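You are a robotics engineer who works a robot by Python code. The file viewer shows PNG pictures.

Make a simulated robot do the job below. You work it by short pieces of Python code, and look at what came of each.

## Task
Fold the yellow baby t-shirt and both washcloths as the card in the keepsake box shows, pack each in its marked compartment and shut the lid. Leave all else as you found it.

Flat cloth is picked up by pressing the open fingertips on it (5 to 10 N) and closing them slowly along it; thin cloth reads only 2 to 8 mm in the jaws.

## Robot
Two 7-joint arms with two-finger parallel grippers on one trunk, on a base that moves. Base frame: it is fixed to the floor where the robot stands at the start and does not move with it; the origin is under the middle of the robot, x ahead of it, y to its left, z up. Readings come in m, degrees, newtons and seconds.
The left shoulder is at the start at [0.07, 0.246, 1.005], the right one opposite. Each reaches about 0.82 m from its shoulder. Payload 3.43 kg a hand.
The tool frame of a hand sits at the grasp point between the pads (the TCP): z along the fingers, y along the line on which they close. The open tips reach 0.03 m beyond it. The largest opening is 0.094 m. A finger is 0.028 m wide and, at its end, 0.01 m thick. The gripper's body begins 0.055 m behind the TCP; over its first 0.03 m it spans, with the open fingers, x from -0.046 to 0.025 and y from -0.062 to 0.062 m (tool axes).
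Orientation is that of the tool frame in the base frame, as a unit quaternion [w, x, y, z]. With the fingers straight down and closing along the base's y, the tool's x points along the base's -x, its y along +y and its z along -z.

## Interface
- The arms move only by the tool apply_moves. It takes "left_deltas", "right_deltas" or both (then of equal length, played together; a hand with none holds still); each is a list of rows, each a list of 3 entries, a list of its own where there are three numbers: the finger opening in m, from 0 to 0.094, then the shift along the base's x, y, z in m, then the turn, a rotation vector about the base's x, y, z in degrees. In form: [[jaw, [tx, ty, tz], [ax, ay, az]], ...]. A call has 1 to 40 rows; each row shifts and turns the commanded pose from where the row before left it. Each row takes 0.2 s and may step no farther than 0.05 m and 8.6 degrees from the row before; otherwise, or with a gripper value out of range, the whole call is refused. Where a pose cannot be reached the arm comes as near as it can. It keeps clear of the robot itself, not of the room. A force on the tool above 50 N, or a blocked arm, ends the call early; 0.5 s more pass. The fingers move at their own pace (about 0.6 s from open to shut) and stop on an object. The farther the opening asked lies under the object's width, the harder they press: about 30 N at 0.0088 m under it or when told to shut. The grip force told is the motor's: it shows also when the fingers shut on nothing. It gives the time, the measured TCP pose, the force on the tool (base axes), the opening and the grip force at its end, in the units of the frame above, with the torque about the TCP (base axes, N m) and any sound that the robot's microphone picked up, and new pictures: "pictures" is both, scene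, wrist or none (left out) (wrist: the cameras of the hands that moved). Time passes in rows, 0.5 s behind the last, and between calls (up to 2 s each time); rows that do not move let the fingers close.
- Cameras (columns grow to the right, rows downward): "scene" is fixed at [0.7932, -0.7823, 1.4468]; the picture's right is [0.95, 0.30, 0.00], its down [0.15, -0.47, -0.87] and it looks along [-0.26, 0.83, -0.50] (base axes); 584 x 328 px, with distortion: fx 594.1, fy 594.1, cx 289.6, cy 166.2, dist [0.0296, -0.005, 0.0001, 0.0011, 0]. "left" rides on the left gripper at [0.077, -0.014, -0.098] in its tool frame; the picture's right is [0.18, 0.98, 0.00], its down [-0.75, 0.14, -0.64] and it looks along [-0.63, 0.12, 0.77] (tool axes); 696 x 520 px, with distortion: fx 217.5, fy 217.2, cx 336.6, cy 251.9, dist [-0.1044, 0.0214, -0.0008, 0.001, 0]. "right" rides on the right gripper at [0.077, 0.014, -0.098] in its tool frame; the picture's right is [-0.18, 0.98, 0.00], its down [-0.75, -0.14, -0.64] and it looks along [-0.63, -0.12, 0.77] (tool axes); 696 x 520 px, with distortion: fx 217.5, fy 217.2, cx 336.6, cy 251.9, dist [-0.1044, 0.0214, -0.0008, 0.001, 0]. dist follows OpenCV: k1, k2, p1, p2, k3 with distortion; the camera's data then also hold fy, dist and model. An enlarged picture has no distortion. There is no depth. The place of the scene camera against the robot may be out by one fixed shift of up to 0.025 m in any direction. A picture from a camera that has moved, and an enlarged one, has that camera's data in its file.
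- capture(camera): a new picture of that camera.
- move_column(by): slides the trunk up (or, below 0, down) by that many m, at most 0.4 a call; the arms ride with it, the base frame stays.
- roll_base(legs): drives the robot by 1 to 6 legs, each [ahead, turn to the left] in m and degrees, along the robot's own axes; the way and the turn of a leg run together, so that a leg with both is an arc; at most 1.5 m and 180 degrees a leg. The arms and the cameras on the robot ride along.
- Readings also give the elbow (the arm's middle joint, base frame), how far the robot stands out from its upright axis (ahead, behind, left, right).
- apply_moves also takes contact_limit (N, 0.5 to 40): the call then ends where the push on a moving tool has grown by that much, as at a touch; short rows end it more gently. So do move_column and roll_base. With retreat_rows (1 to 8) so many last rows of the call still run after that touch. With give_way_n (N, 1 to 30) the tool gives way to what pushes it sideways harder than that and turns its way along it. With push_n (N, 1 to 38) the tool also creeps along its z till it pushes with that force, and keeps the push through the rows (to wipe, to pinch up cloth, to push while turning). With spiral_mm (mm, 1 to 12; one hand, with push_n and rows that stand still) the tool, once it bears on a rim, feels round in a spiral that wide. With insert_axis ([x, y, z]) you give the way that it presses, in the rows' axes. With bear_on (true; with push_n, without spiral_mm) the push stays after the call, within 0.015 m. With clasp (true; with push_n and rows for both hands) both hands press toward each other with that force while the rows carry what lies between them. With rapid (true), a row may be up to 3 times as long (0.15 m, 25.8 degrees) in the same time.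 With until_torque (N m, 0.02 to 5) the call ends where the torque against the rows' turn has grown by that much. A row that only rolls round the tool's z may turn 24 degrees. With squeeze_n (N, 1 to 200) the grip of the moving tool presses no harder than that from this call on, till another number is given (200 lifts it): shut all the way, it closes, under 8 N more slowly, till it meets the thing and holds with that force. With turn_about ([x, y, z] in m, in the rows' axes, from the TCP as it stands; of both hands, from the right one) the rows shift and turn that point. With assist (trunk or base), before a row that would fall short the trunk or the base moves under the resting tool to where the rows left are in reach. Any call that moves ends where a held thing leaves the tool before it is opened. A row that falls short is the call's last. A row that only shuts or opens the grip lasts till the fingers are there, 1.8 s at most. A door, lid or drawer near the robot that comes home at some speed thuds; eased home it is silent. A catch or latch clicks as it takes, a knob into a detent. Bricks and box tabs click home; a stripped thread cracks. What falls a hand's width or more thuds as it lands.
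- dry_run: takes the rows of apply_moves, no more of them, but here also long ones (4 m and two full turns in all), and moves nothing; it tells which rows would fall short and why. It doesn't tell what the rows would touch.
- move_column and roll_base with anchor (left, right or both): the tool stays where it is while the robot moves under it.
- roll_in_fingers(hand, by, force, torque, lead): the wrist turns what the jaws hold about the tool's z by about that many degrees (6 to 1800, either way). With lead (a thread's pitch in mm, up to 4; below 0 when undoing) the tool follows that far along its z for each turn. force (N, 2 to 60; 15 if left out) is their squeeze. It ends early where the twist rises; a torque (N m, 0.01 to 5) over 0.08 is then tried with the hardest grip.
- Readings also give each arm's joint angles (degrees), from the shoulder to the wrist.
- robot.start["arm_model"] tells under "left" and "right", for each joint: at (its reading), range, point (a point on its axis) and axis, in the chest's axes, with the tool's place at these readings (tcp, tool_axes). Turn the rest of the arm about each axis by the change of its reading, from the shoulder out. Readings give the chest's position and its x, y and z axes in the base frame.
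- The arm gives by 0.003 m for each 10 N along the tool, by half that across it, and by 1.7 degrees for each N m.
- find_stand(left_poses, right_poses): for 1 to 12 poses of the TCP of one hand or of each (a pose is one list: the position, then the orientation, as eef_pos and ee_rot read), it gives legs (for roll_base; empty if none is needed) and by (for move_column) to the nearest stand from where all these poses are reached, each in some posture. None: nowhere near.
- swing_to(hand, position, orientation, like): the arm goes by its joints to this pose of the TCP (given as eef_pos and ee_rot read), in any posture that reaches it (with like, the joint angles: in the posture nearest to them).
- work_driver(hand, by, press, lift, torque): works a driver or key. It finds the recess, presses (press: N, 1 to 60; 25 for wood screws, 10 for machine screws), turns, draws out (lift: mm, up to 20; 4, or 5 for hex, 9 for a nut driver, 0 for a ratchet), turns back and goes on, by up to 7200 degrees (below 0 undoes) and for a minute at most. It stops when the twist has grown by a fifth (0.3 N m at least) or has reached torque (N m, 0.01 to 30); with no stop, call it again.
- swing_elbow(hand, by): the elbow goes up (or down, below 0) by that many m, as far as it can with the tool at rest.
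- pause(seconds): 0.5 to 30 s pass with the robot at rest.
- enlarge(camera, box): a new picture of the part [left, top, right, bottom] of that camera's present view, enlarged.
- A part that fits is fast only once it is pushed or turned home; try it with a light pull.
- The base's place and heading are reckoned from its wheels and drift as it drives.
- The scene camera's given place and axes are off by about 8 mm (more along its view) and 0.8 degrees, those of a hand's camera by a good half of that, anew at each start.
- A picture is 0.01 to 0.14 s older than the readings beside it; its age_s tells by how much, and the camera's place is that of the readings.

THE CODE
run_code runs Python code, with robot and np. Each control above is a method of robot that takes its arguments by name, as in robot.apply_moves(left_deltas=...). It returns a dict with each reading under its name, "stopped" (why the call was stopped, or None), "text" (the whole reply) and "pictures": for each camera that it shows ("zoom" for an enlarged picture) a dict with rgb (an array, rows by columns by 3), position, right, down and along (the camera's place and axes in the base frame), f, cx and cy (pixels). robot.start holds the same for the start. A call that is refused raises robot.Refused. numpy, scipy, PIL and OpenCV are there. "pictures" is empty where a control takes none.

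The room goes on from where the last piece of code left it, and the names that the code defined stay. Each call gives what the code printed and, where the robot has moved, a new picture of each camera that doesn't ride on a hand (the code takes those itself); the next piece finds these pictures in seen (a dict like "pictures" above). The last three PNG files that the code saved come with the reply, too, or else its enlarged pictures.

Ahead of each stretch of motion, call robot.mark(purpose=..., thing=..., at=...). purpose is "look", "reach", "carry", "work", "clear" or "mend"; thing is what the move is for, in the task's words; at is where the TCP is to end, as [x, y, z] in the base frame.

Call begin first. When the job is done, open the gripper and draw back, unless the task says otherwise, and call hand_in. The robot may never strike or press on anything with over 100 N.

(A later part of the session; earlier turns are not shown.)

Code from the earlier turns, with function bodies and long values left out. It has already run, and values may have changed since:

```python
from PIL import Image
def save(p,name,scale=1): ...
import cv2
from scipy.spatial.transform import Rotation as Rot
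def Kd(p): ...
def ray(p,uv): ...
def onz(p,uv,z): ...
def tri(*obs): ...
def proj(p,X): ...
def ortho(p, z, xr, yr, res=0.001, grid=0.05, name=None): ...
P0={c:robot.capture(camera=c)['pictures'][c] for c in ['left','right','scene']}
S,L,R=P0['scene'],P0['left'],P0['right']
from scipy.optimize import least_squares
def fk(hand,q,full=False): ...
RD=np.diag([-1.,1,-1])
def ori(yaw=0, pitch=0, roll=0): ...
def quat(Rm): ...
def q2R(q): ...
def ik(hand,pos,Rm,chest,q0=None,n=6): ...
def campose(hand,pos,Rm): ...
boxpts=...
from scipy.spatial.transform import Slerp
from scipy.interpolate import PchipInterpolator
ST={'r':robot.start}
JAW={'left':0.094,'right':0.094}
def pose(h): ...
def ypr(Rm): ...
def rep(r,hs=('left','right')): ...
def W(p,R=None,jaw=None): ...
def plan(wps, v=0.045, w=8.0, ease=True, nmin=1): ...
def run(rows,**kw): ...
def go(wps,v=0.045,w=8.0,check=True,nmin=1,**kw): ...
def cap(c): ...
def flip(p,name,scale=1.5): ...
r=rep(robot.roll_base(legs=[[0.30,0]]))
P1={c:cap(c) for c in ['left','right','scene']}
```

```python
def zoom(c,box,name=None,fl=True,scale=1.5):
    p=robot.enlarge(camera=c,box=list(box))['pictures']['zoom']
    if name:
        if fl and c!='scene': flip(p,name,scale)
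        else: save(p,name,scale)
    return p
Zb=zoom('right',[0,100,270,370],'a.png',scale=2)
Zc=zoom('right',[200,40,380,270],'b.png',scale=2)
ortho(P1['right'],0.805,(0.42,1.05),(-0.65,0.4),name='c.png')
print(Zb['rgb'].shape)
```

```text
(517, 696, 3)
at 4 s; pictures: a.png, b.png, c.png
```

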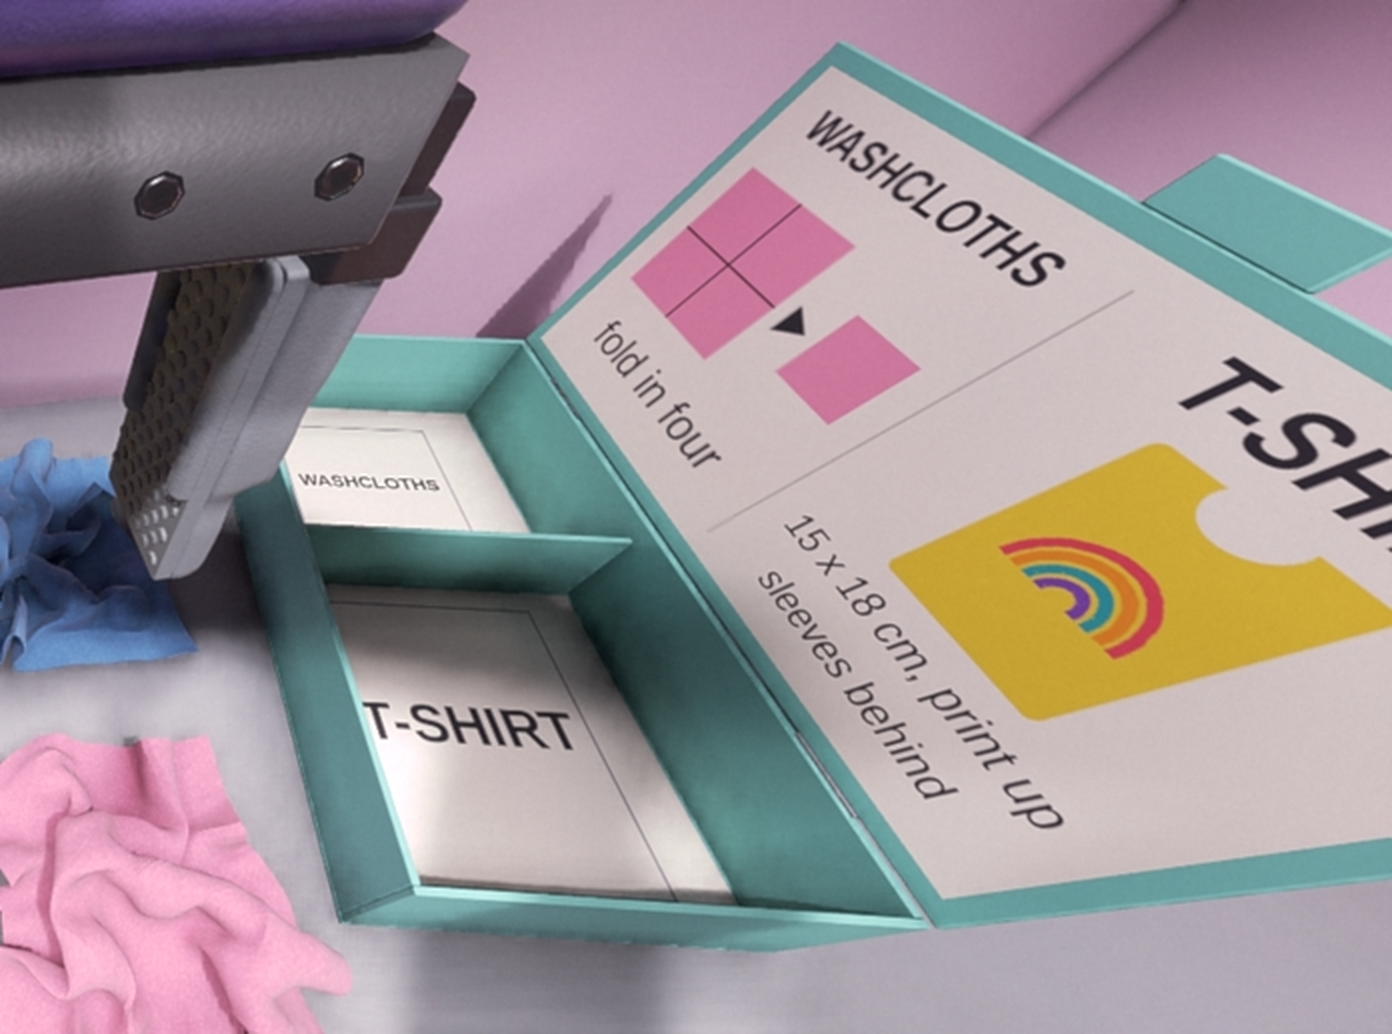

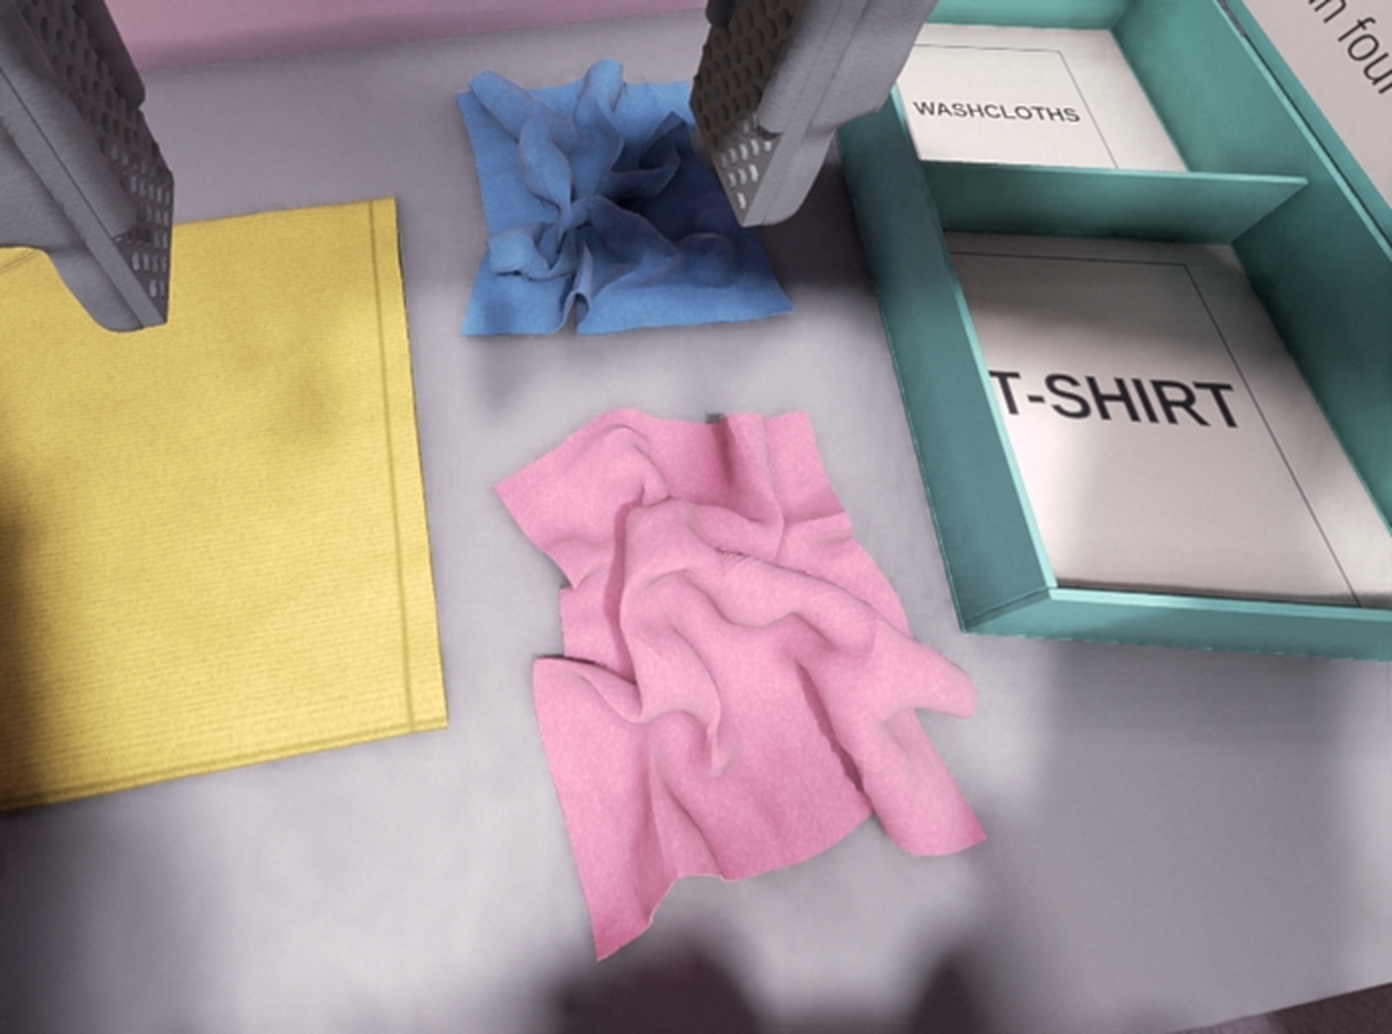

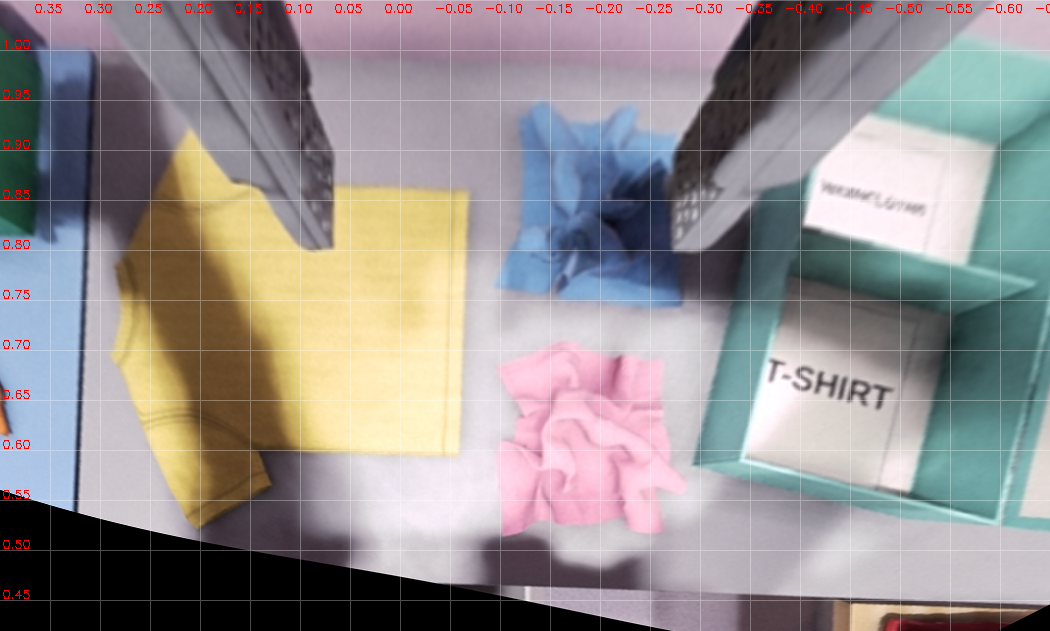

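```python
ortho(P1['left'],0.803,(0.48,1.0),(-0.3,0.35),res=0.0006,name='a.png')
ortho(P1['right'],0.803,(0.48,1.0),(-0.3,0.35),res=0.0006,name='b.png')
Zs=zoom('scene',[295,160,555,320]); ortho(Zs,0.803,(0.48,1.0),(-0.3,0.35),res=0.0006,name='c.png');
```

```text
at 4 s; pictures: a.png, b.png, c.png
```

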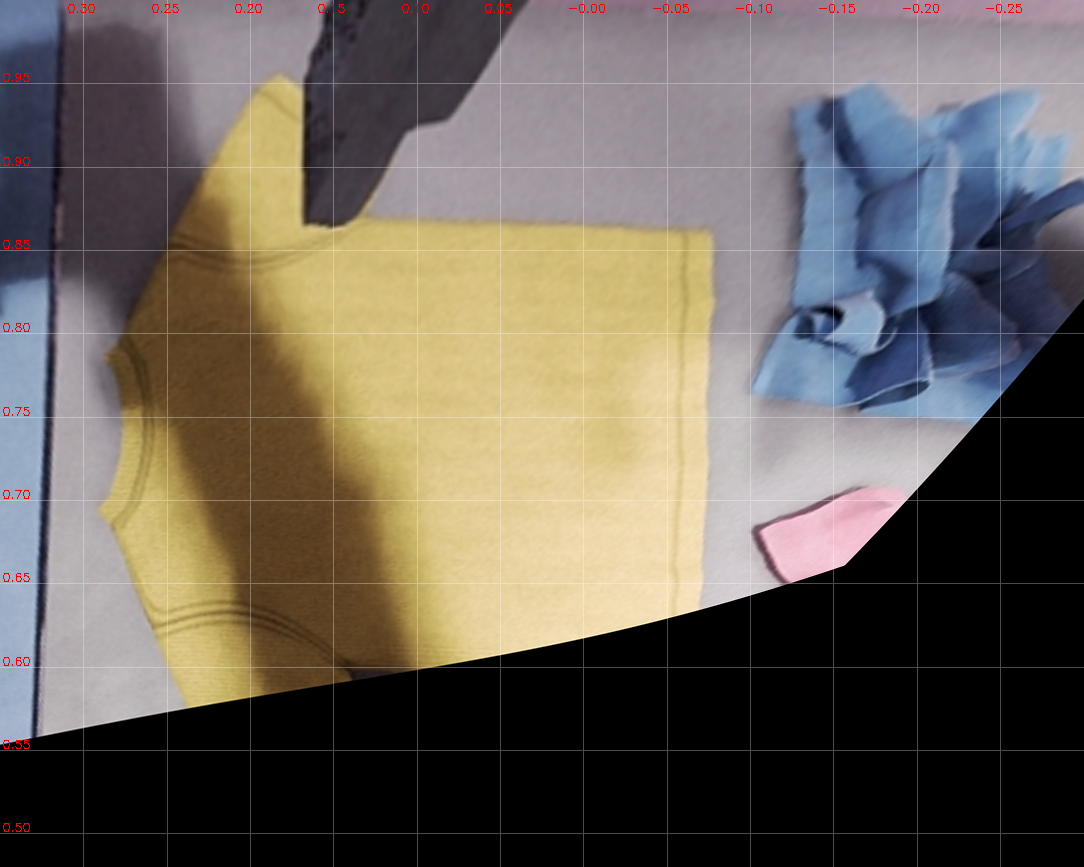

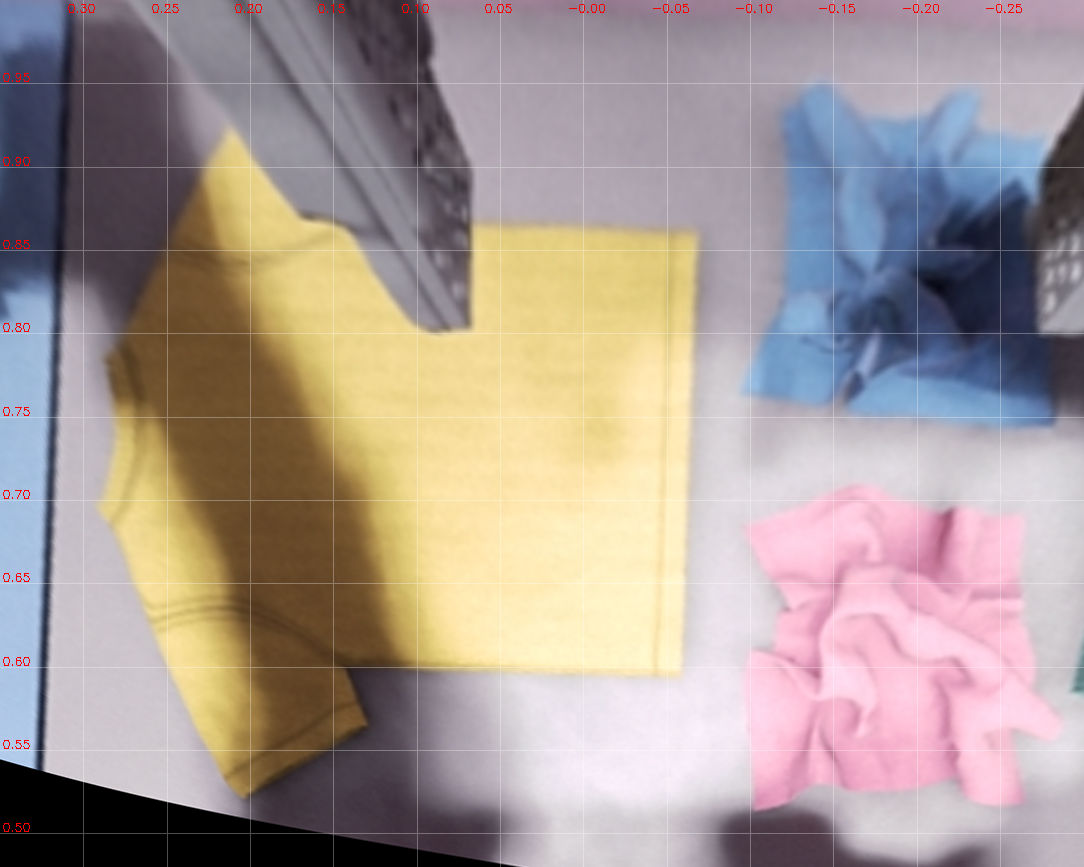

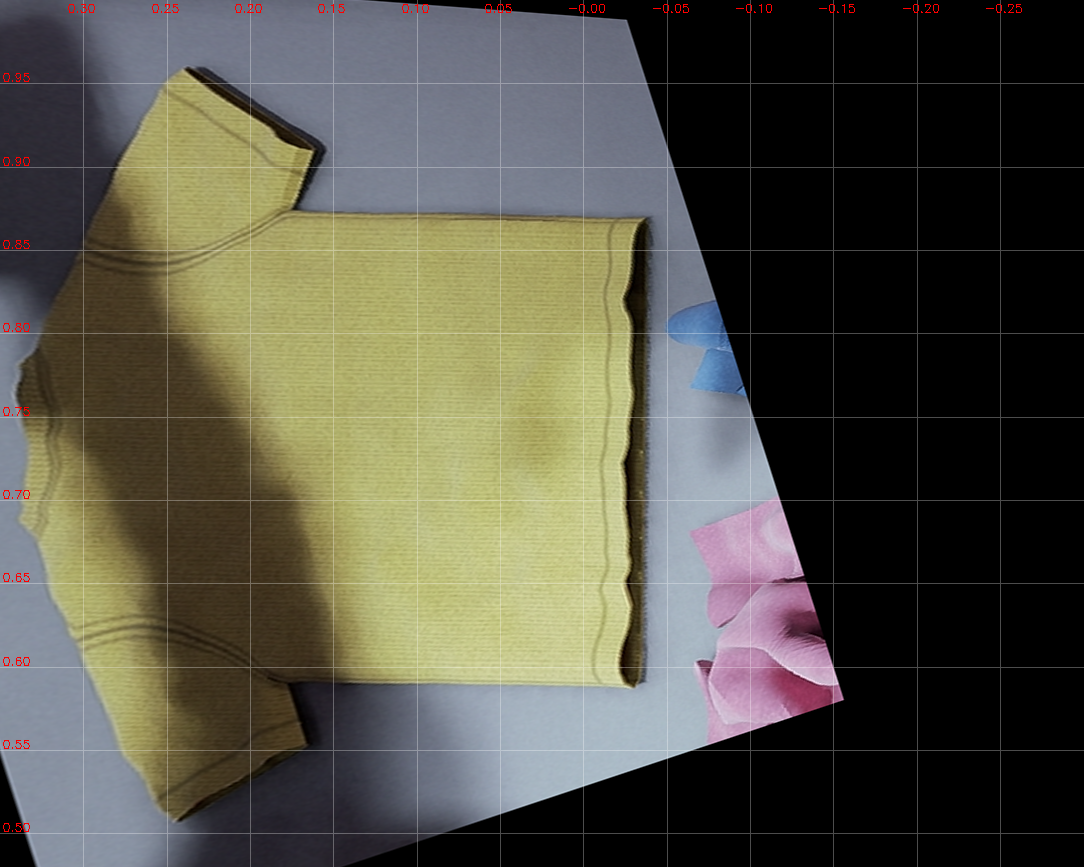

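```python
def o2w(c,r,z=0.803,x0=1.0,y0=0.35,res=0.0006): return np.array([x0-r*res,y0-c*res,z])
L1,R1=P1['left'],P1['right']
pk={'B':{'L':(712,231),'R':(698,233),'S':(645,218)},'A':{'R':(681,676),'S':(632,686)},
'cn':{'L':(99,510),'R':(99,508),'S':(20,520)},'cf':{'L':(105,355),'R':(106,356),'S':(22,362)},
'shn':{'L':(155,627),'R':(156,626),'S':(78,645)},'apn':{'R':(344,666),'S':(289,682)},'sbn':{'R':(368,724),'S':(307,745)},
'stn':{'R':(245,798),'S':(175,821)},'stf':{'L':(279,74),'S':(188,68)},'apf':{'L':(367,217),'S':(293,209)},
'blue':{'L':(752,393),'R':(742,393),'S':(690,387)},'pink':{'L':(757,533),'R':(744,527),'S':(690,533)},'shf':{'L':(170,247),'R':(168,250),'S':(86,243)}}
cams={'L':('left',L1),'R':('right',R1),'S':('scene',Zs)}
OBS=[]
for n,d in pk.items():
    for k,uv in d.items(): OBS.append((n,cams[k][0],cams[k][1],proj(cams[k][1],o2w(*uv))[0]))
OBS+=[('A','left',L,np.array((104,228.7))),('A','right',R,np.array((370,265.3))),('stn','right',R,np.array((504,219.)))]
CAL={k:np.zeros(6) for k in('left','right','scene')}
def fix(p,c,cal=None):
    e=(CAL if cal is None else cal)[c]; A=np.array([p['right'],p['down'],p['along']]).T
    A2=A@Rot.from_rotvec(e[3:]).as_matrix(); q=dict(p); q['position']=np.array(p['position'])+A@e[:3]
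    q['right'],q['down'],q['along']=A2.T; return q
def BA(OBS,zprior={}):
    names=sorted({o[0] for o in OBS}); X0=np.array([tri(*[(o[2],o[3]) for o in OBS if o[0]==n])[0] for n in names])
    def f(v):
        cal={'left':v[:6],'right':v[6:12],'scene':v[12:18]}; X=v[18:].reshape(-1,3); r=[]
        for n,c,p,uv in OBS:
            o,d=ray(fix(p,c,cal),uv); w=X[names.index(n)]-o; r+=list(np.cross(d,w)/0.0015)
        r+=list(v[:3]/0.003)+list(v[3:6]/0.006)+list(v[6:9]/0.003)+list(v[9:12]/0.006)+list(v[12:15]/0.018)+list(v[15:18]/0.012)
        for n,(z,s) in zprior.items(): r.append((X[names.index(n),2]-z)/s)
        return np.array(r)
    s=least_squares(f,np.r_[np.zeros(18),X0.ravel()],loss='soft_l1',x_scale=0.01); v=s.x
    CAL.update(left=v[:6],right=v[6:12],scene=v[12:18]); print(CAL,'rms',np.sqrt((s.fun**2).mean()))
    return dict(zip(names,v[18:].reshape(-1,3)))
X=BA(OBS)
for k,v in X.items(): print(k,v)
```

```text
{'left': array([-0.0012, -0.0007,  0.0016,  0.0003,  0.0012,  0.0009]), 'right': array([ 0.0009,  0.0011, -0.0023,  0.0002,  0.0006,  0.0045]), 'scene': array([-0.0134,  0.0177,  0.0358,  0.0012,  0.0164,  0.0109])} rms 0.41888832163002704
A [ 0.5942 -0.0541  0.8103]
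B [ 0.8569 -0.0679  0.811 ]
apf [0.8665 0.1322 0.8092]
apn [0.6    0.1457 0.8061]
blue [ 0.7619 -0.0924  0.8112]
cf [0.7845 0.2856 0.8104]
cn [0.6945 0.2897 0.81  ]
pink [ 0.6806 -0.0932  0.8138]
sbn [0.5653 0.1297 0.8104]
shf [0.8489 0.2483 0.8098]
shn [0.6245 0.2565 0.8105]
stf [0.9468 0.1846 0.8128]
stn [0.5228 0.2038 0.8108]
at 4 s; pictures: none, as the robot has not moved
```

```python
for cz in (1.135,1.2,1.25):
    ch=np.array([0.2934,-0.0014,cz]); print(cz)
    for h,yaw,pts in [('left',-92,[(0.92,0.18,0.83),(0.56,0.195,0.83),(0.53,0.195,0.83),(0.50,0.195,0.83),(0.56,0.195,0.92)]),('right',88,[(0.85,-0.045,0.83),(0.6,-0.035,0.83),(0.56,-0.035,0.83)])]:
        for p in pts:
            e,q=ik(h,np.array(p),ori(yaw),ch,n=5); print(h,yaw,p,'%.3f'%e,q.round(0))
ortho(fix(P1['left'],'left'),0.80,(0.85,1.1),(-0.3,0.5),res=0.0008,name='a.png')
zoom('scene',[470,60,584,260],'b.png',scale=2);
```

```text
1.135
left -92 (0.92, 0.18, 0.83) 0.000 [105.  11.  33.  59. -25. -67. -48.]
left -92 (0.56, 0.195, 0.83) 0.019 [ 144.  -12.   11.  143.   45.   -5. -119.]
left -92 (0.53, 0.195, 0.83) 0.038 [ 143.  -15.   12.  143.   45.   -7. -115.]
left -92 (0.5, 0.195, 0.83) 0.056 [ 141.  -18.   15.  143.   46.   -8. -111.]
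left -92 (0.56, 0.195, 0.92) 0.039 [169. -22.  12. 143.  45. -39. -98.]
right 88 (0.85, -0.045, 0.83) 0.005 [ 92.  15.  67.  74. -59. -81.  -8.]
right 88 (0.6, -0.035, 0.83) 0.008 [ 128.   -0.   42.  128.   90.   38. -171.]
right 88 (0.56, -0.035, 0.83) 0.000 [ 114.   12.   52.  132.   71.   59. -170.]
1.2
left -92 (0.92, 0.18, 0.83) 0.000 [ 82.  20.  69.  51. -59. -79. -38.]
left -92 (0.56, 0.195, 0.83) 0.000 [128.  -7.   9. 140.  10.  15. -98.]
left -92 (0.53, 0.195, 0.83) 0.006 [ 125.   -6.   11.  143.   13.   20. -103.]
left -92 (0.5, 0.195, 0.83) 0.022 [ 118.    8.   15.  143.   35.   31. -139.]
left -92 (0.56, 0.195, 0.92) 0.027 [ 151.  -17.   11.  143.   47.  -16. -112.]
right 88 (0.85, -0.045, 0.83) 0.000 [ 89.   9.  59.  66. -57. -72. -14.]
right 88 (0.6, -0.035, 0.83) 0.000 [ 121.  -10.   34.  120.   90.   28. -166.]
right 88 (0.56, -0.035, 0.83) 0.000 [105.   7.  46. 125. -89. -55.  45.]
1.25
left -92 (0.92, 0.18, 0.83) 0.000 [ 89.  -8.  -3.  41.  19. -57. -72.]
left -92 (0.56, 0.195, 0.83) 0.001 [116. -10.   7. 133.   1.  20. -91.]
left -92 (0.53, 0.195, 0.83) 0.000 [115. -16.   7. 137.  -7.  27. -81.]
left -92 (0.5, 0.195, 0.83) 0.000 [  98.   38.   23.  140.   22.   58. -169.]
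left -92 (0.56, 0.195, 0.92) 0.009 [ 137.   -6.   11.  143.   35.    6. -118.]
right 88 (0.85, -0.045, 0.83) 0.000 [ 84.   4.  53.  58. -56. -65. -20.]
right 88 (0.6, -0.035, 0.83) 0.007 [ 86.  16.  53. 112. -90. -67.  33.]
right 88 (0.56, -0.035, 0.83) 0.000 [  93.    8.   44.  119.   52.   58. -165.]
at 4 s; pictures: a.png, b.png
```

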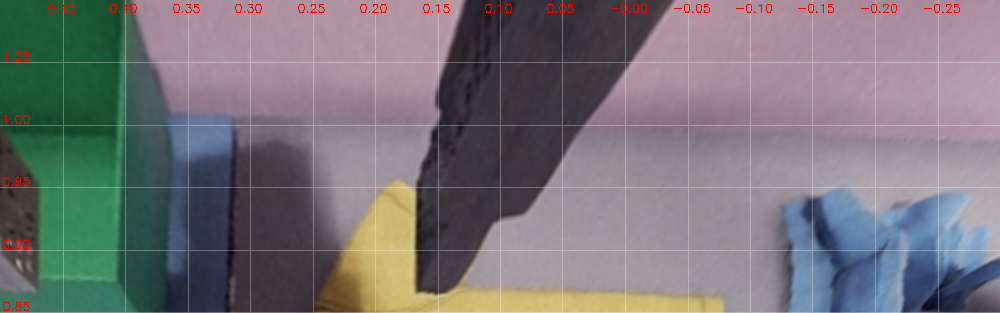

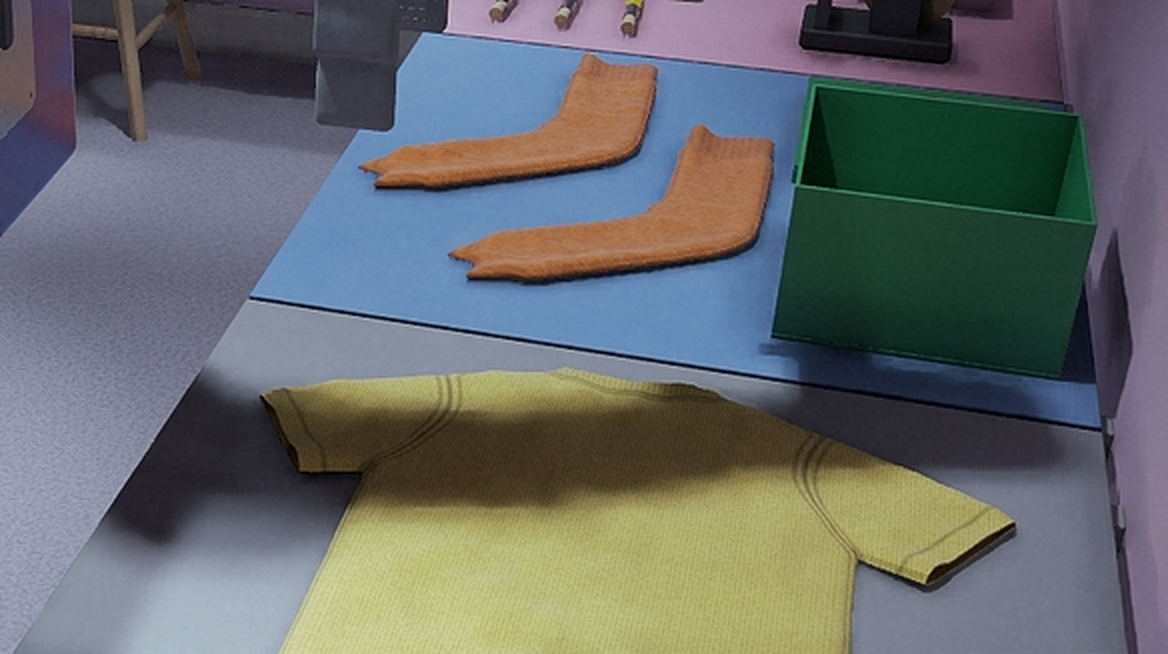

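```python
th=np.radians(2.4); SO=np.array([0.7255,-0.061,0]); SU=np.array([np.cos(th),-np.sin(th),0]); SV=np.array([np.sin(th),np.cos(th),0]); ZZ=np.array([0,0,1.])
def sh(u,v,z): return SO+u*SU+v*SV+z*ZZ
for k,v in X.items(): print(k,round((v-SO)@SU,4),round((v-SO)@SV,4))
def capf(c): return fix(cap(c),c)
def zoomf(c,box,name=None,**k): return fix(zoom(c,box,name,**k),c)
wl=[W(sh(0.18,0.26,0.93),ori(-80),0.045),W(sh(0.195,0.245,0.862),ori(-92.4),0.04)]
wr=[W(sh(0.10,0.015,0.94),ori(75),0.045),W(sh(0.123,0.02,0.862),ori(87.6),0.04)]
rows=go({'left':wl,'right':wr},check='only'); print(len(rows['left_deltas']))
```

```text
A -0.1315 0.0014
B 0.1316 -0.0014
apf 0.1328 0.1989
apn -0.1341 0.2013
blue 0.0377 -0.0298
cf 0.0445 0.3488
cn -0.0457 0.3491
pink -0.0435 -0.034
sbn -0.168 0.1838
shf 0.1104 0.3142
shn -0.1142 0.313
stf 0.2108 0.2547
stn -0.2136 0.2561
dry: every row is in reach
13
at 4 s; pictures: scene
```

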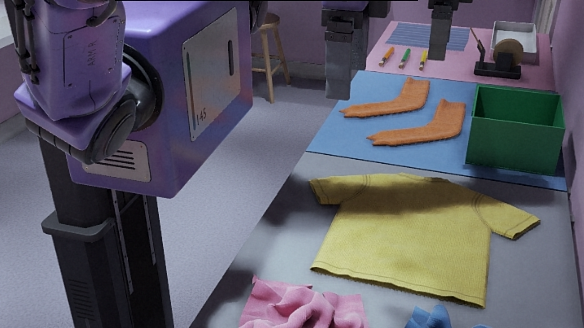

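```python
robot.mark(purpose='reach',thing='the yellow baby t-shirt (far sleeve and hem corner)',at=sh(0.195,0.245,0.83).tolist())
run(rows)
P2={c:cap(c) for c in ['left','right']}
flip(P2['left'],'a.png'); flip(P2['right'],'b.png')
zoom('scene',[380,130,584,320],'c.png',scale=2);
```

```text
left [0.9322 0.1756 0.8613] ypr [-92.4  -0.    0.2] F [0.0, 0.3, -0.5] open 0.0396 grip 0.1 q [112.5, -4.8, 5.3, 57.3, 13.9, -64.6, -66.3]
right [ 0.8515 -0.0468  0.8608] ypr [87.5 -0.3  0.2] F [0.2, 0.4, -0.8] open 0.041 grip 0.1 q [90.6, 16.5, 75.0, 74.3, -58.4, -90.9, -3.5]
  > left joints allow a turn about the tool's z of: [130.0, -220.0]
  > right joints allow a turn about the tool's z of: [220.0, -180.0]
at 8 s; pictures: scene, a.png, b.png, c.png
```

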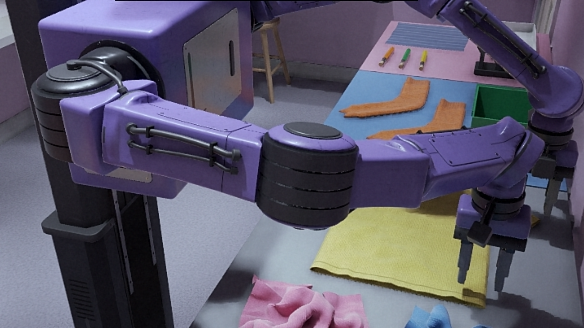

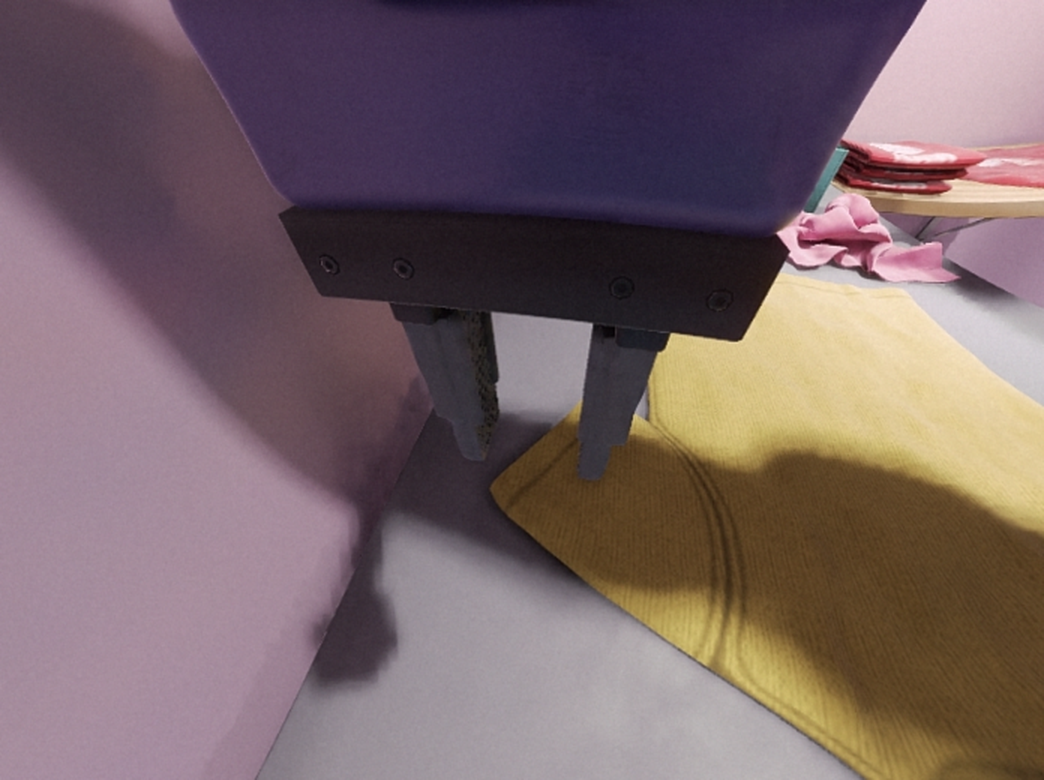

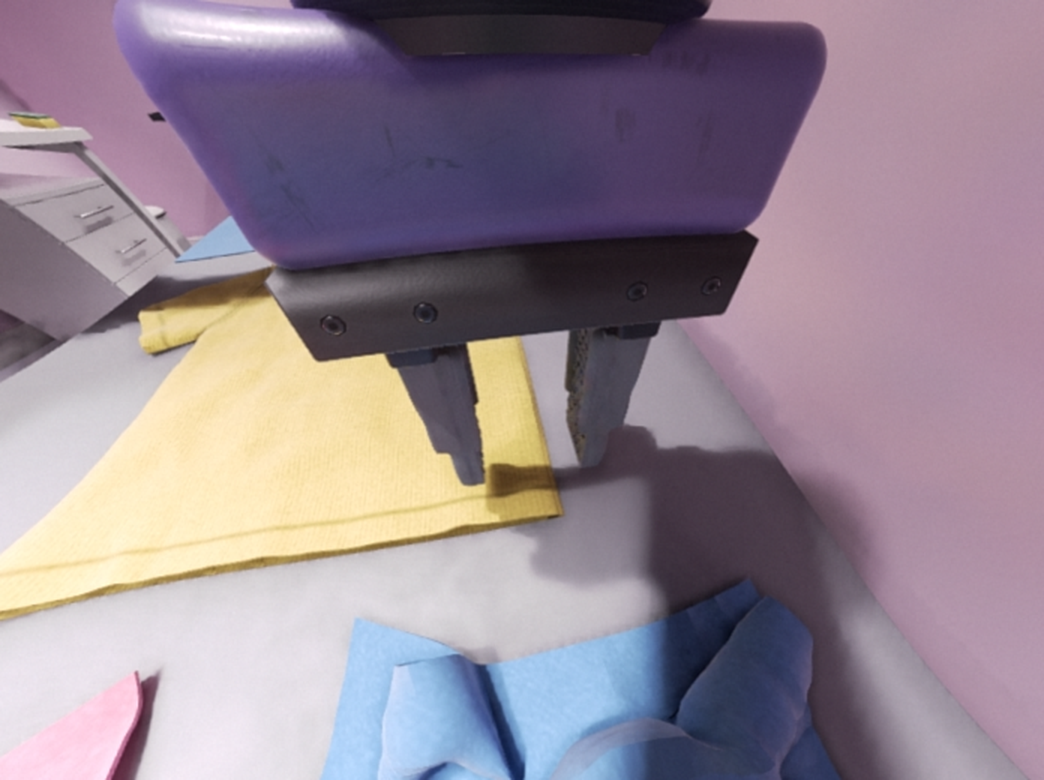

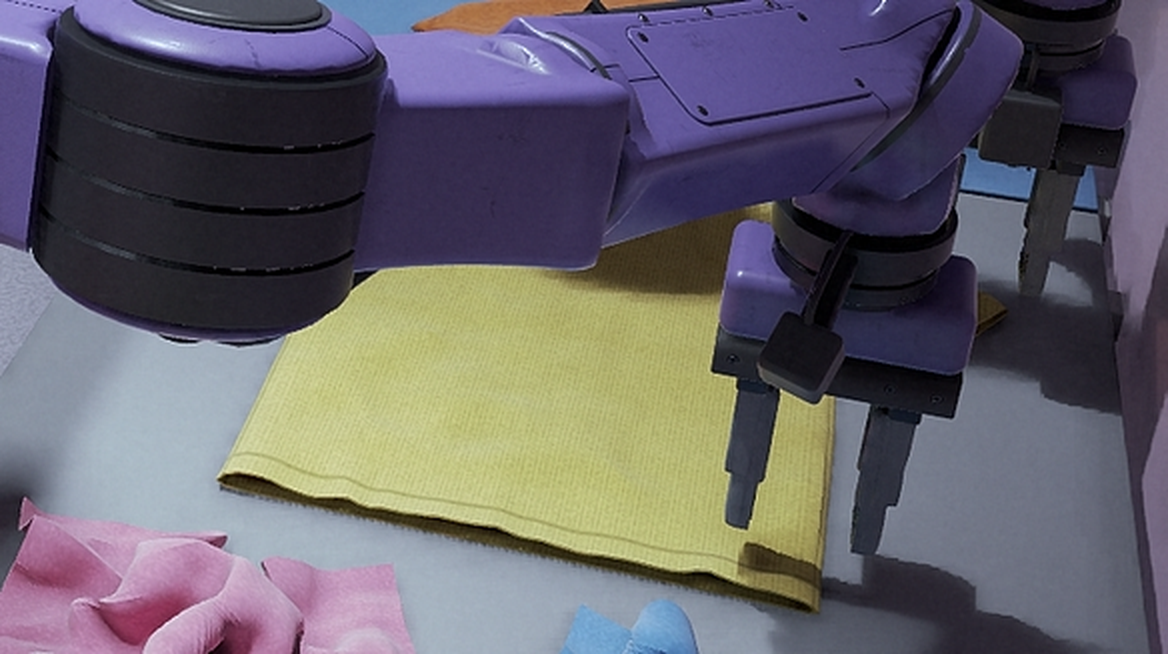

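```python
def uf(c,r,s=1.5,w=696,h=520): return np.array([w-1-((c+0.5)/s-0.5),h-1-((r+0.5)/s-0.5)])
OBS+=[('stf','left',P2['left'],uf(490,488)),('apf','left',P2['left'],uf(649,421)),('B','right',P2['right'],uf(562,514)),('blue','right',P2['right'],uf(357,618)),('pink','right',P2['right'],uf(136,671)),('shf','left',P2['left'],uf(722,675))]
X=BA(OBS)
for k,v in X.items(): print(k,v,round((v-SO)@SU,4),round((v-SO)@SV,4))
def fingers(im,h,xr,yr,res,p=None,Rm=None,op=None):
    if p is None: p,Rm=pose(h)
    if op is None: op=ST['r'][h+'_opening']
    for s in(-1,1):
        c=np.array([p+Rm@np.array([a,s*b,0.03]) for a,b in[(-.014,op/2),(.014,op/2),(.014,op/2+.01),(-.014,op/2+.01)]])
        cv2.polylines(im,[np.stack([(yr[1]-c[:,1])/res,(xr[1]-c[:,0])/res],1).round().astype(np.int32)],True,(0,255,0),1)
    return im
def top(p,h,z,c,half=0.09,res=0.0003,name=None,grid=0.02):
    xr=(c[0]-half,c[0]+half);yr=(c[1]-half,c[1]+half)
    im=ortho(p,z,xr,yr,res,grid)
    if h: im=fingers(im,h,xr,yr,res)
    if name: Image.fromarray(im).save(name)
    return im
a=top(fix(P2['left'],'left'),'left',0.81,pose('left')[0]); b=top(fix(P2['right'],'right'),'right',0.81,pose('right')[0])
Image.fromarray(np.hstack([a,b])).save('a.png')
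```

```text
{'left': array([-0.0027,  0.0008,  0.0033, -0.0008,  0.0017,  0.0033]), 'right': array([-0.0008,  0.0018, -0.001 , -0.0009,  0.0006,  0.0066]), 'scene': array([-0.0128,  0.0198,  0.0298,  0.0019,  0.0172,  0.0133])} rms 0.42856904085896064
A [ 0.5962 -0.0558  0.8091] -0.1294 -0.0002
B [ 0.8595 -0.0696  0.809 ] 0.1343 -0.0029
apf [0.8704 0.1309 0.807 ] 0.1368 0.1978
apn [0.6021 0.1448 0.8049] -0.1319 0.2005
blue [ 0.7644 -0.094   0.809 ] 0.0403 -0.0313
cf [0.7877 0.2852 0.8088] 0.0477 0.3486
cn [0.6973 0.2894 0.8086] -0.0429 0.3489
pink [ 0.6827 -0.0948  0.8117] -0.0413 -0.0355
sbn [0.5674 0.1287 0.8093] -0.166 0.1829
shf [0.8518 0.2475 0.8087] 0.1133 0.3135
shn [0.627  0.2561 0.8092] -0.1117 0.3127
stf [0.9514 0.1843 0.8102] 0.2155 0.2545
stn [0.525  0.2024 0.8105] -0.2113 0.2547
at 8 s; pictures: a.png
```

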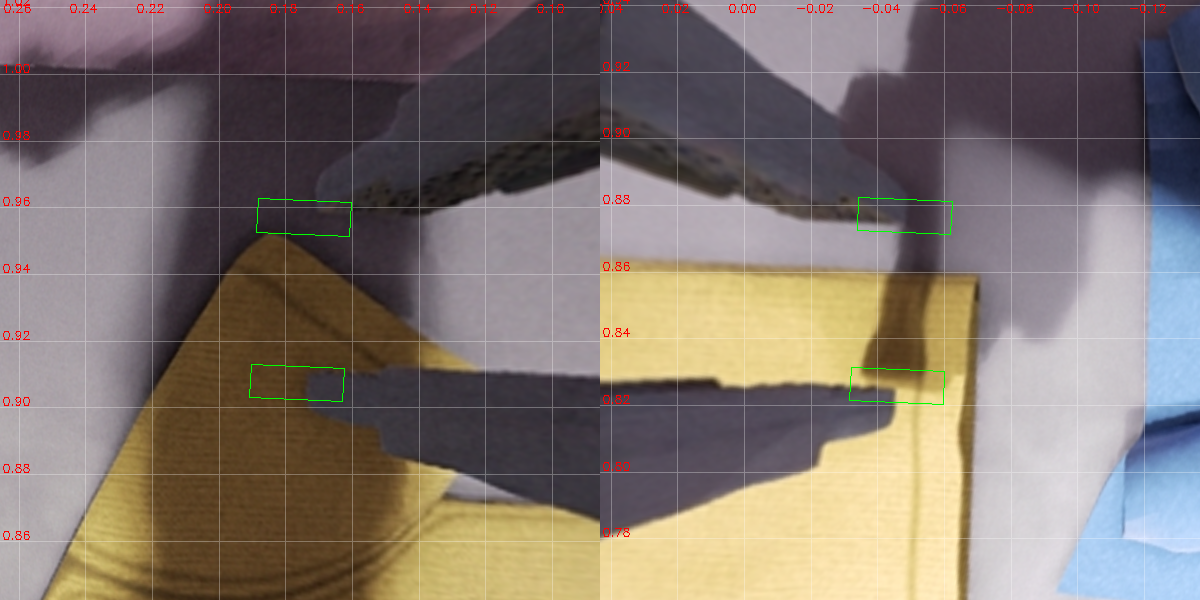

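```python
SO=SO+0.0025*SU-0.001*SV
pl,Rl=pose('left');pr,Rr=pose('right')
go({'left':[W(pl+[0.002,0.002,-0.018])],'right':[W(pr+[-0.002,-0.002,-0.018])]},v=0.012,check=False)
still=lambda h,n,j=None:[[JAW[h] if j is None else j,[0,0,0],[0,0,0]] for _ in range(n)]
r=run({'left_deltas':still('left',6),'right_deltas':still('right',6)},push_n=7)
a=zoom('left',[250,150,450,300]);b=zoom('right',[250,150,450,300])
Image.fromarray(np.hstack([a['rgb'][::-1,::-1],b['rgb'][::-1,::-1]])).save('a.png')
```

```text
left [0.9346 0.178  0.8432] ypr [-92.4  -0.    0.2] F [-0.1, -0.1, 0.1] open 0.0396 grip 0.1 q [109.6, -4.7, 5.0, 55.1, 13.4, -63.7, -66.7]
right [ 0.8496 -0.0482  0.843 ] ypr [87.5 -0.3  0.3] F [0.6, 0.5, -0.6] open 0.041 grip 0.0 q [89.3, 16.4, 73.9, 74.1, -60.0, -88.7, -4.3]
  > left joints allow a turn about the tool's z of: [130.0, -250.0]
  > right joints allow a turn about the tool's z of: [220.0, -170.0]
left [0.935  0.178  0.8323] ypr [-92.4  -0.    0.2] F [0.2, 0.4, 8.8] open 0.0395 grip 0.0 q [107.4, -4.7, 4.9, 53.2, 13.1, -63.4, -66.9]
right [ 0.8495 -0.0481  0.8328] ypr [87.6 -0.2  0.1] F [1.6, 0.9, 7.1] open 0.0408 grip 0.0 q [88.3, 15.8, 73.3, 73.0, -60.9, -87.3, -5.2]
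  > left joints allow a turn about the tool's z of: [130.0, -250.0]
  > right joints allow a turn about the tool's z of: [220.0, -170.0]
at 10 s; pictures: scene, a.png
```

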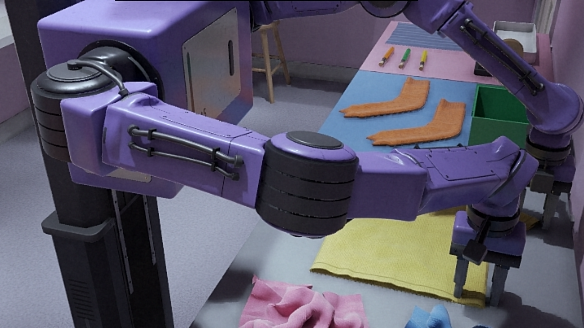

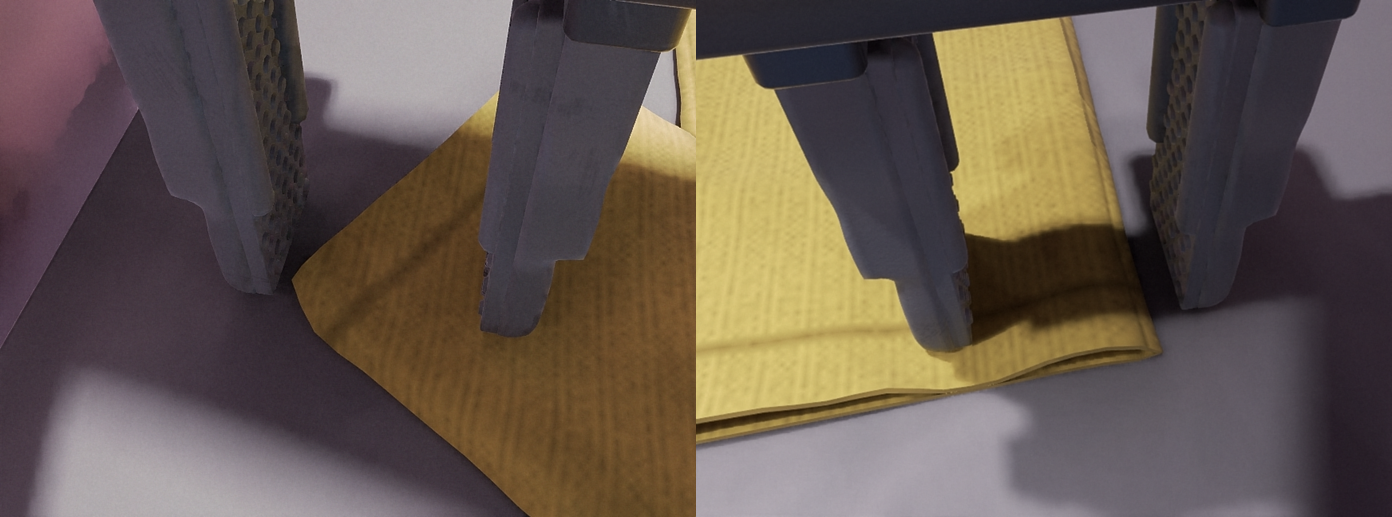

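```python
robot.mark(purpose='work',thing='the yellow baby t-shirt (fold the far side in)',at=sh(-0.03,0.245,0.85).tolist())
def pinchrows(op,shift,n=6):
    js=np.linspace(op,0.004,n+1)[1:]; js[-1]=0
    return [[round(float(j),4),(np.array(shift)/n).round(5).tolist(),[0,0,0]] for j in js]+[[0,[0,0,0],[0,0,0]]]*2
def tips(name='a.png',hs=('left','right')):
    Image.fromarray(np.hstack([zoom(h,[230,120,470,300])['rgb'][::-1,::-1] for h in hs])).save(name)
r=run({'left_deltas':pinchrows(0.04,-SU*0.014),'right_deltas':pinchrows(0.04,-SU*0.014)},push_n=7)
tips()
```

```text
left [0.9217 0.1783 0.8323] ypr [-92.3   0.1   0.1] F [1.6, -0.3, 7.3] open 0.0038 grip 11.5 q [110.7, -4.7, 4.9, 59.6, 12.3, -59.6, -67.8]
right [ 0.8361 -0.0478  0.833 ] ypr [87.6  0.1 -0.1] F [2.7, 1.2, 7.0] open 0.0036 grip 11.2 q [89.3, 17.6, 72.3, 77.7, -61.8, -85.9, -2.9]
  > left joints allow a turn about the tool's z of: [130.0, -210.0]
  > right joints allow a turn about the tool's z of: [220.0, -170.0]
at 12 s; pictures: scene, a.png
```

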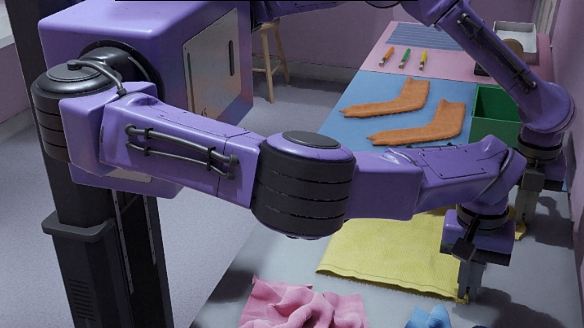

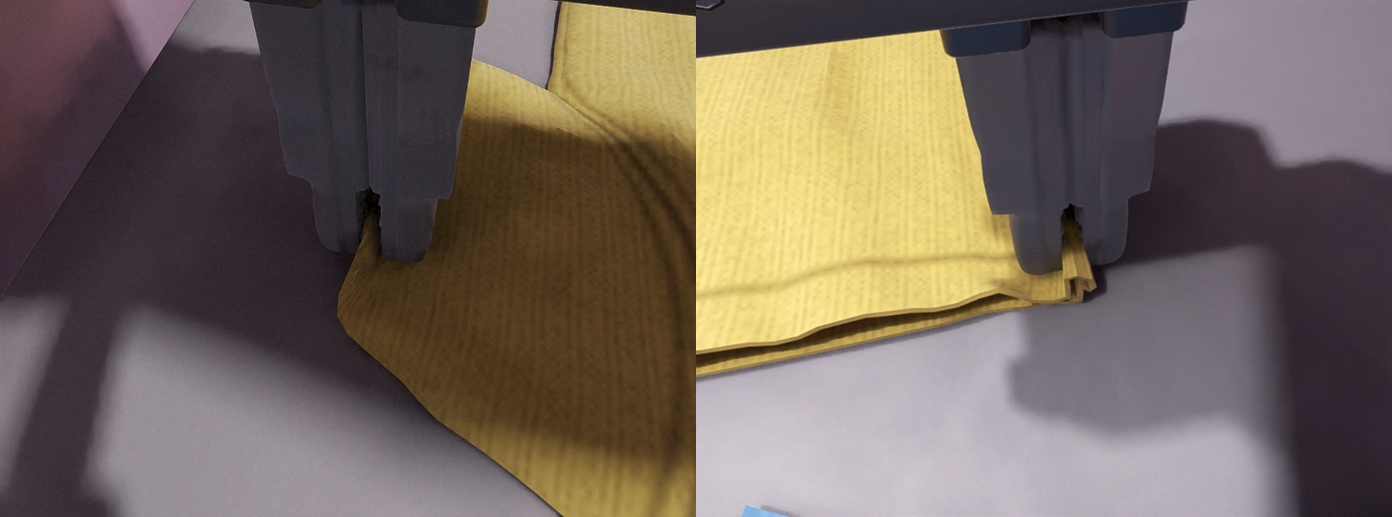

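```python
a=ortho(zoomf('scene',[295,160,555,320]),0.808,(0.48,1.0),(-0.15,0.35),res=0.0008)
b=ortho(capf('left'),0.808,(0.48,1.0),(-0.15,0.35),res=0.0008)
c=ortho(capf('right'),0.808,(0.48,1.0),(-0.15,0.35),res=0.0008)
Image.fromarray(np.hstack([a,b,c])).save('a.png')
```

```text
at 12 s; pictures: a.png
```

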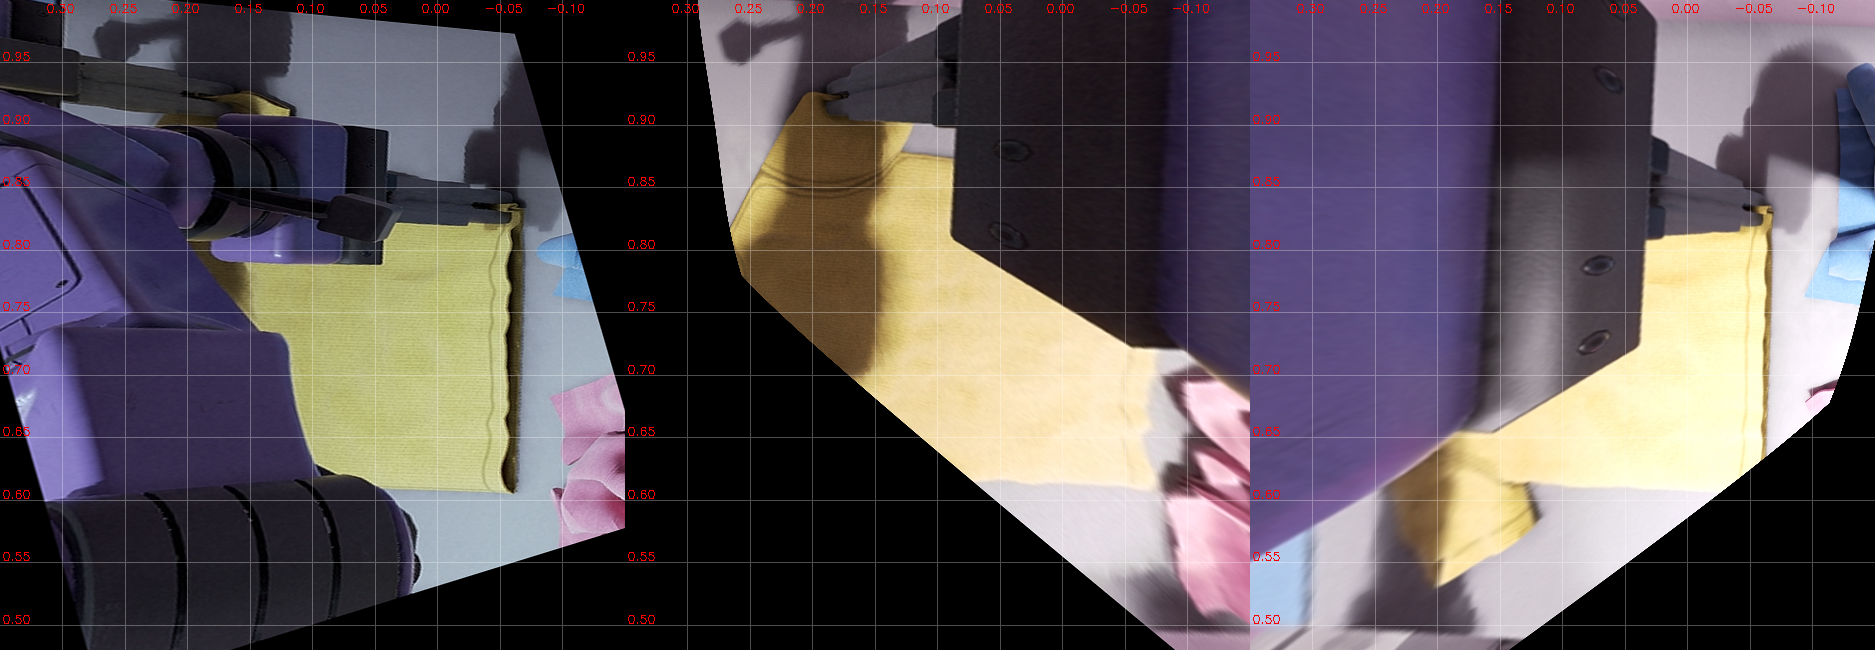

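```python
SO=SO+0.011*SU
ZT=0.802
def tip(h):
    p,Rm=pose(h); return p+0.03*Rm[:,2]
def T(t,Rm,jaw=None): return W(np.array(t)-0.03*Rm[:,2],Rm,jaw)
def arc(h,end,hh,lean,n=8,yaw=0):
    # fingertip goes on a half ellipse to `end`; at the end the fingers point back toward the start by `lean`
    t0=tip(h); R0=pose(h)[1]; end=np.array(end,float); d=end-t0; d[2]=0; d/=np.linalg.norm(d); ax=np.cross(ZZ,d); out=[]
    for k in range(1,n+1):
        f=k/n; a=np.pi*f; s=0.5*(0.5*(1-np.cos(a)))*1.4+0.3*f
        t=t0+(end-t0)*s; t[2]=t0[2]+(end[2]-t0[2])*f+hh*np.sin(a)
        out.append(T(t,Rot.from_rotvec(ax*np.radians(lean*f)).as_matrix()@Rot.from_euler('z',yaw*f,degrees=True).as_matrix()@R0))
    return out
def uv(p): return np.array([(p-SO)@SU,(p-SO)@SV,p[2]])
tl,tr=uv(tip('left')),uv(tip('right')); print(tl,tr)
wl=arc('left',sh(2*0.071-tl[0],tl[1],0.823),0.078,35); wr=arc('right',sh(2*0.068-tr[0],tr[1],0.821),0.024,35)
print(wl[-1][1][:,2])
go({'left':wl,'right':wr},v=0.022)
tips(); zoom('scene',[300,130,584,320],'c.png',scale=2);
```

```text
[0.1726 0.2483 0.8023] [0.0965 0.0189 0.803 ]
[ 0.5742 -0.0254 -0.8183]
dry: every row is in reach
left [0.7011 0.1878 0.8438] ypr [-92.4   0.1  34.7] F [0.9, 0.0, 0.8] open 0.0036 grip 11.0 q [140.7, -12.8, 9.2, 140.7, -3.8, 41.4, -93.4]
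right [ 0.7618 -0.0439  0.8426] ypr [ 87.4  -0.  -34.9] F [1.7, -0.3, 0.3] open 0.0036 grip 10.9 q [98.1, 22.2, 59.1, 116.5, -108.8, -83.7, 45.8]
  > left joints allow a turn about the tool's z of: [0.0, -360.0]
  > right joints allow a turn about the tool's z of: [190.0, -230.0]
at 16 s; pictures: scene, a.png, c.png
```

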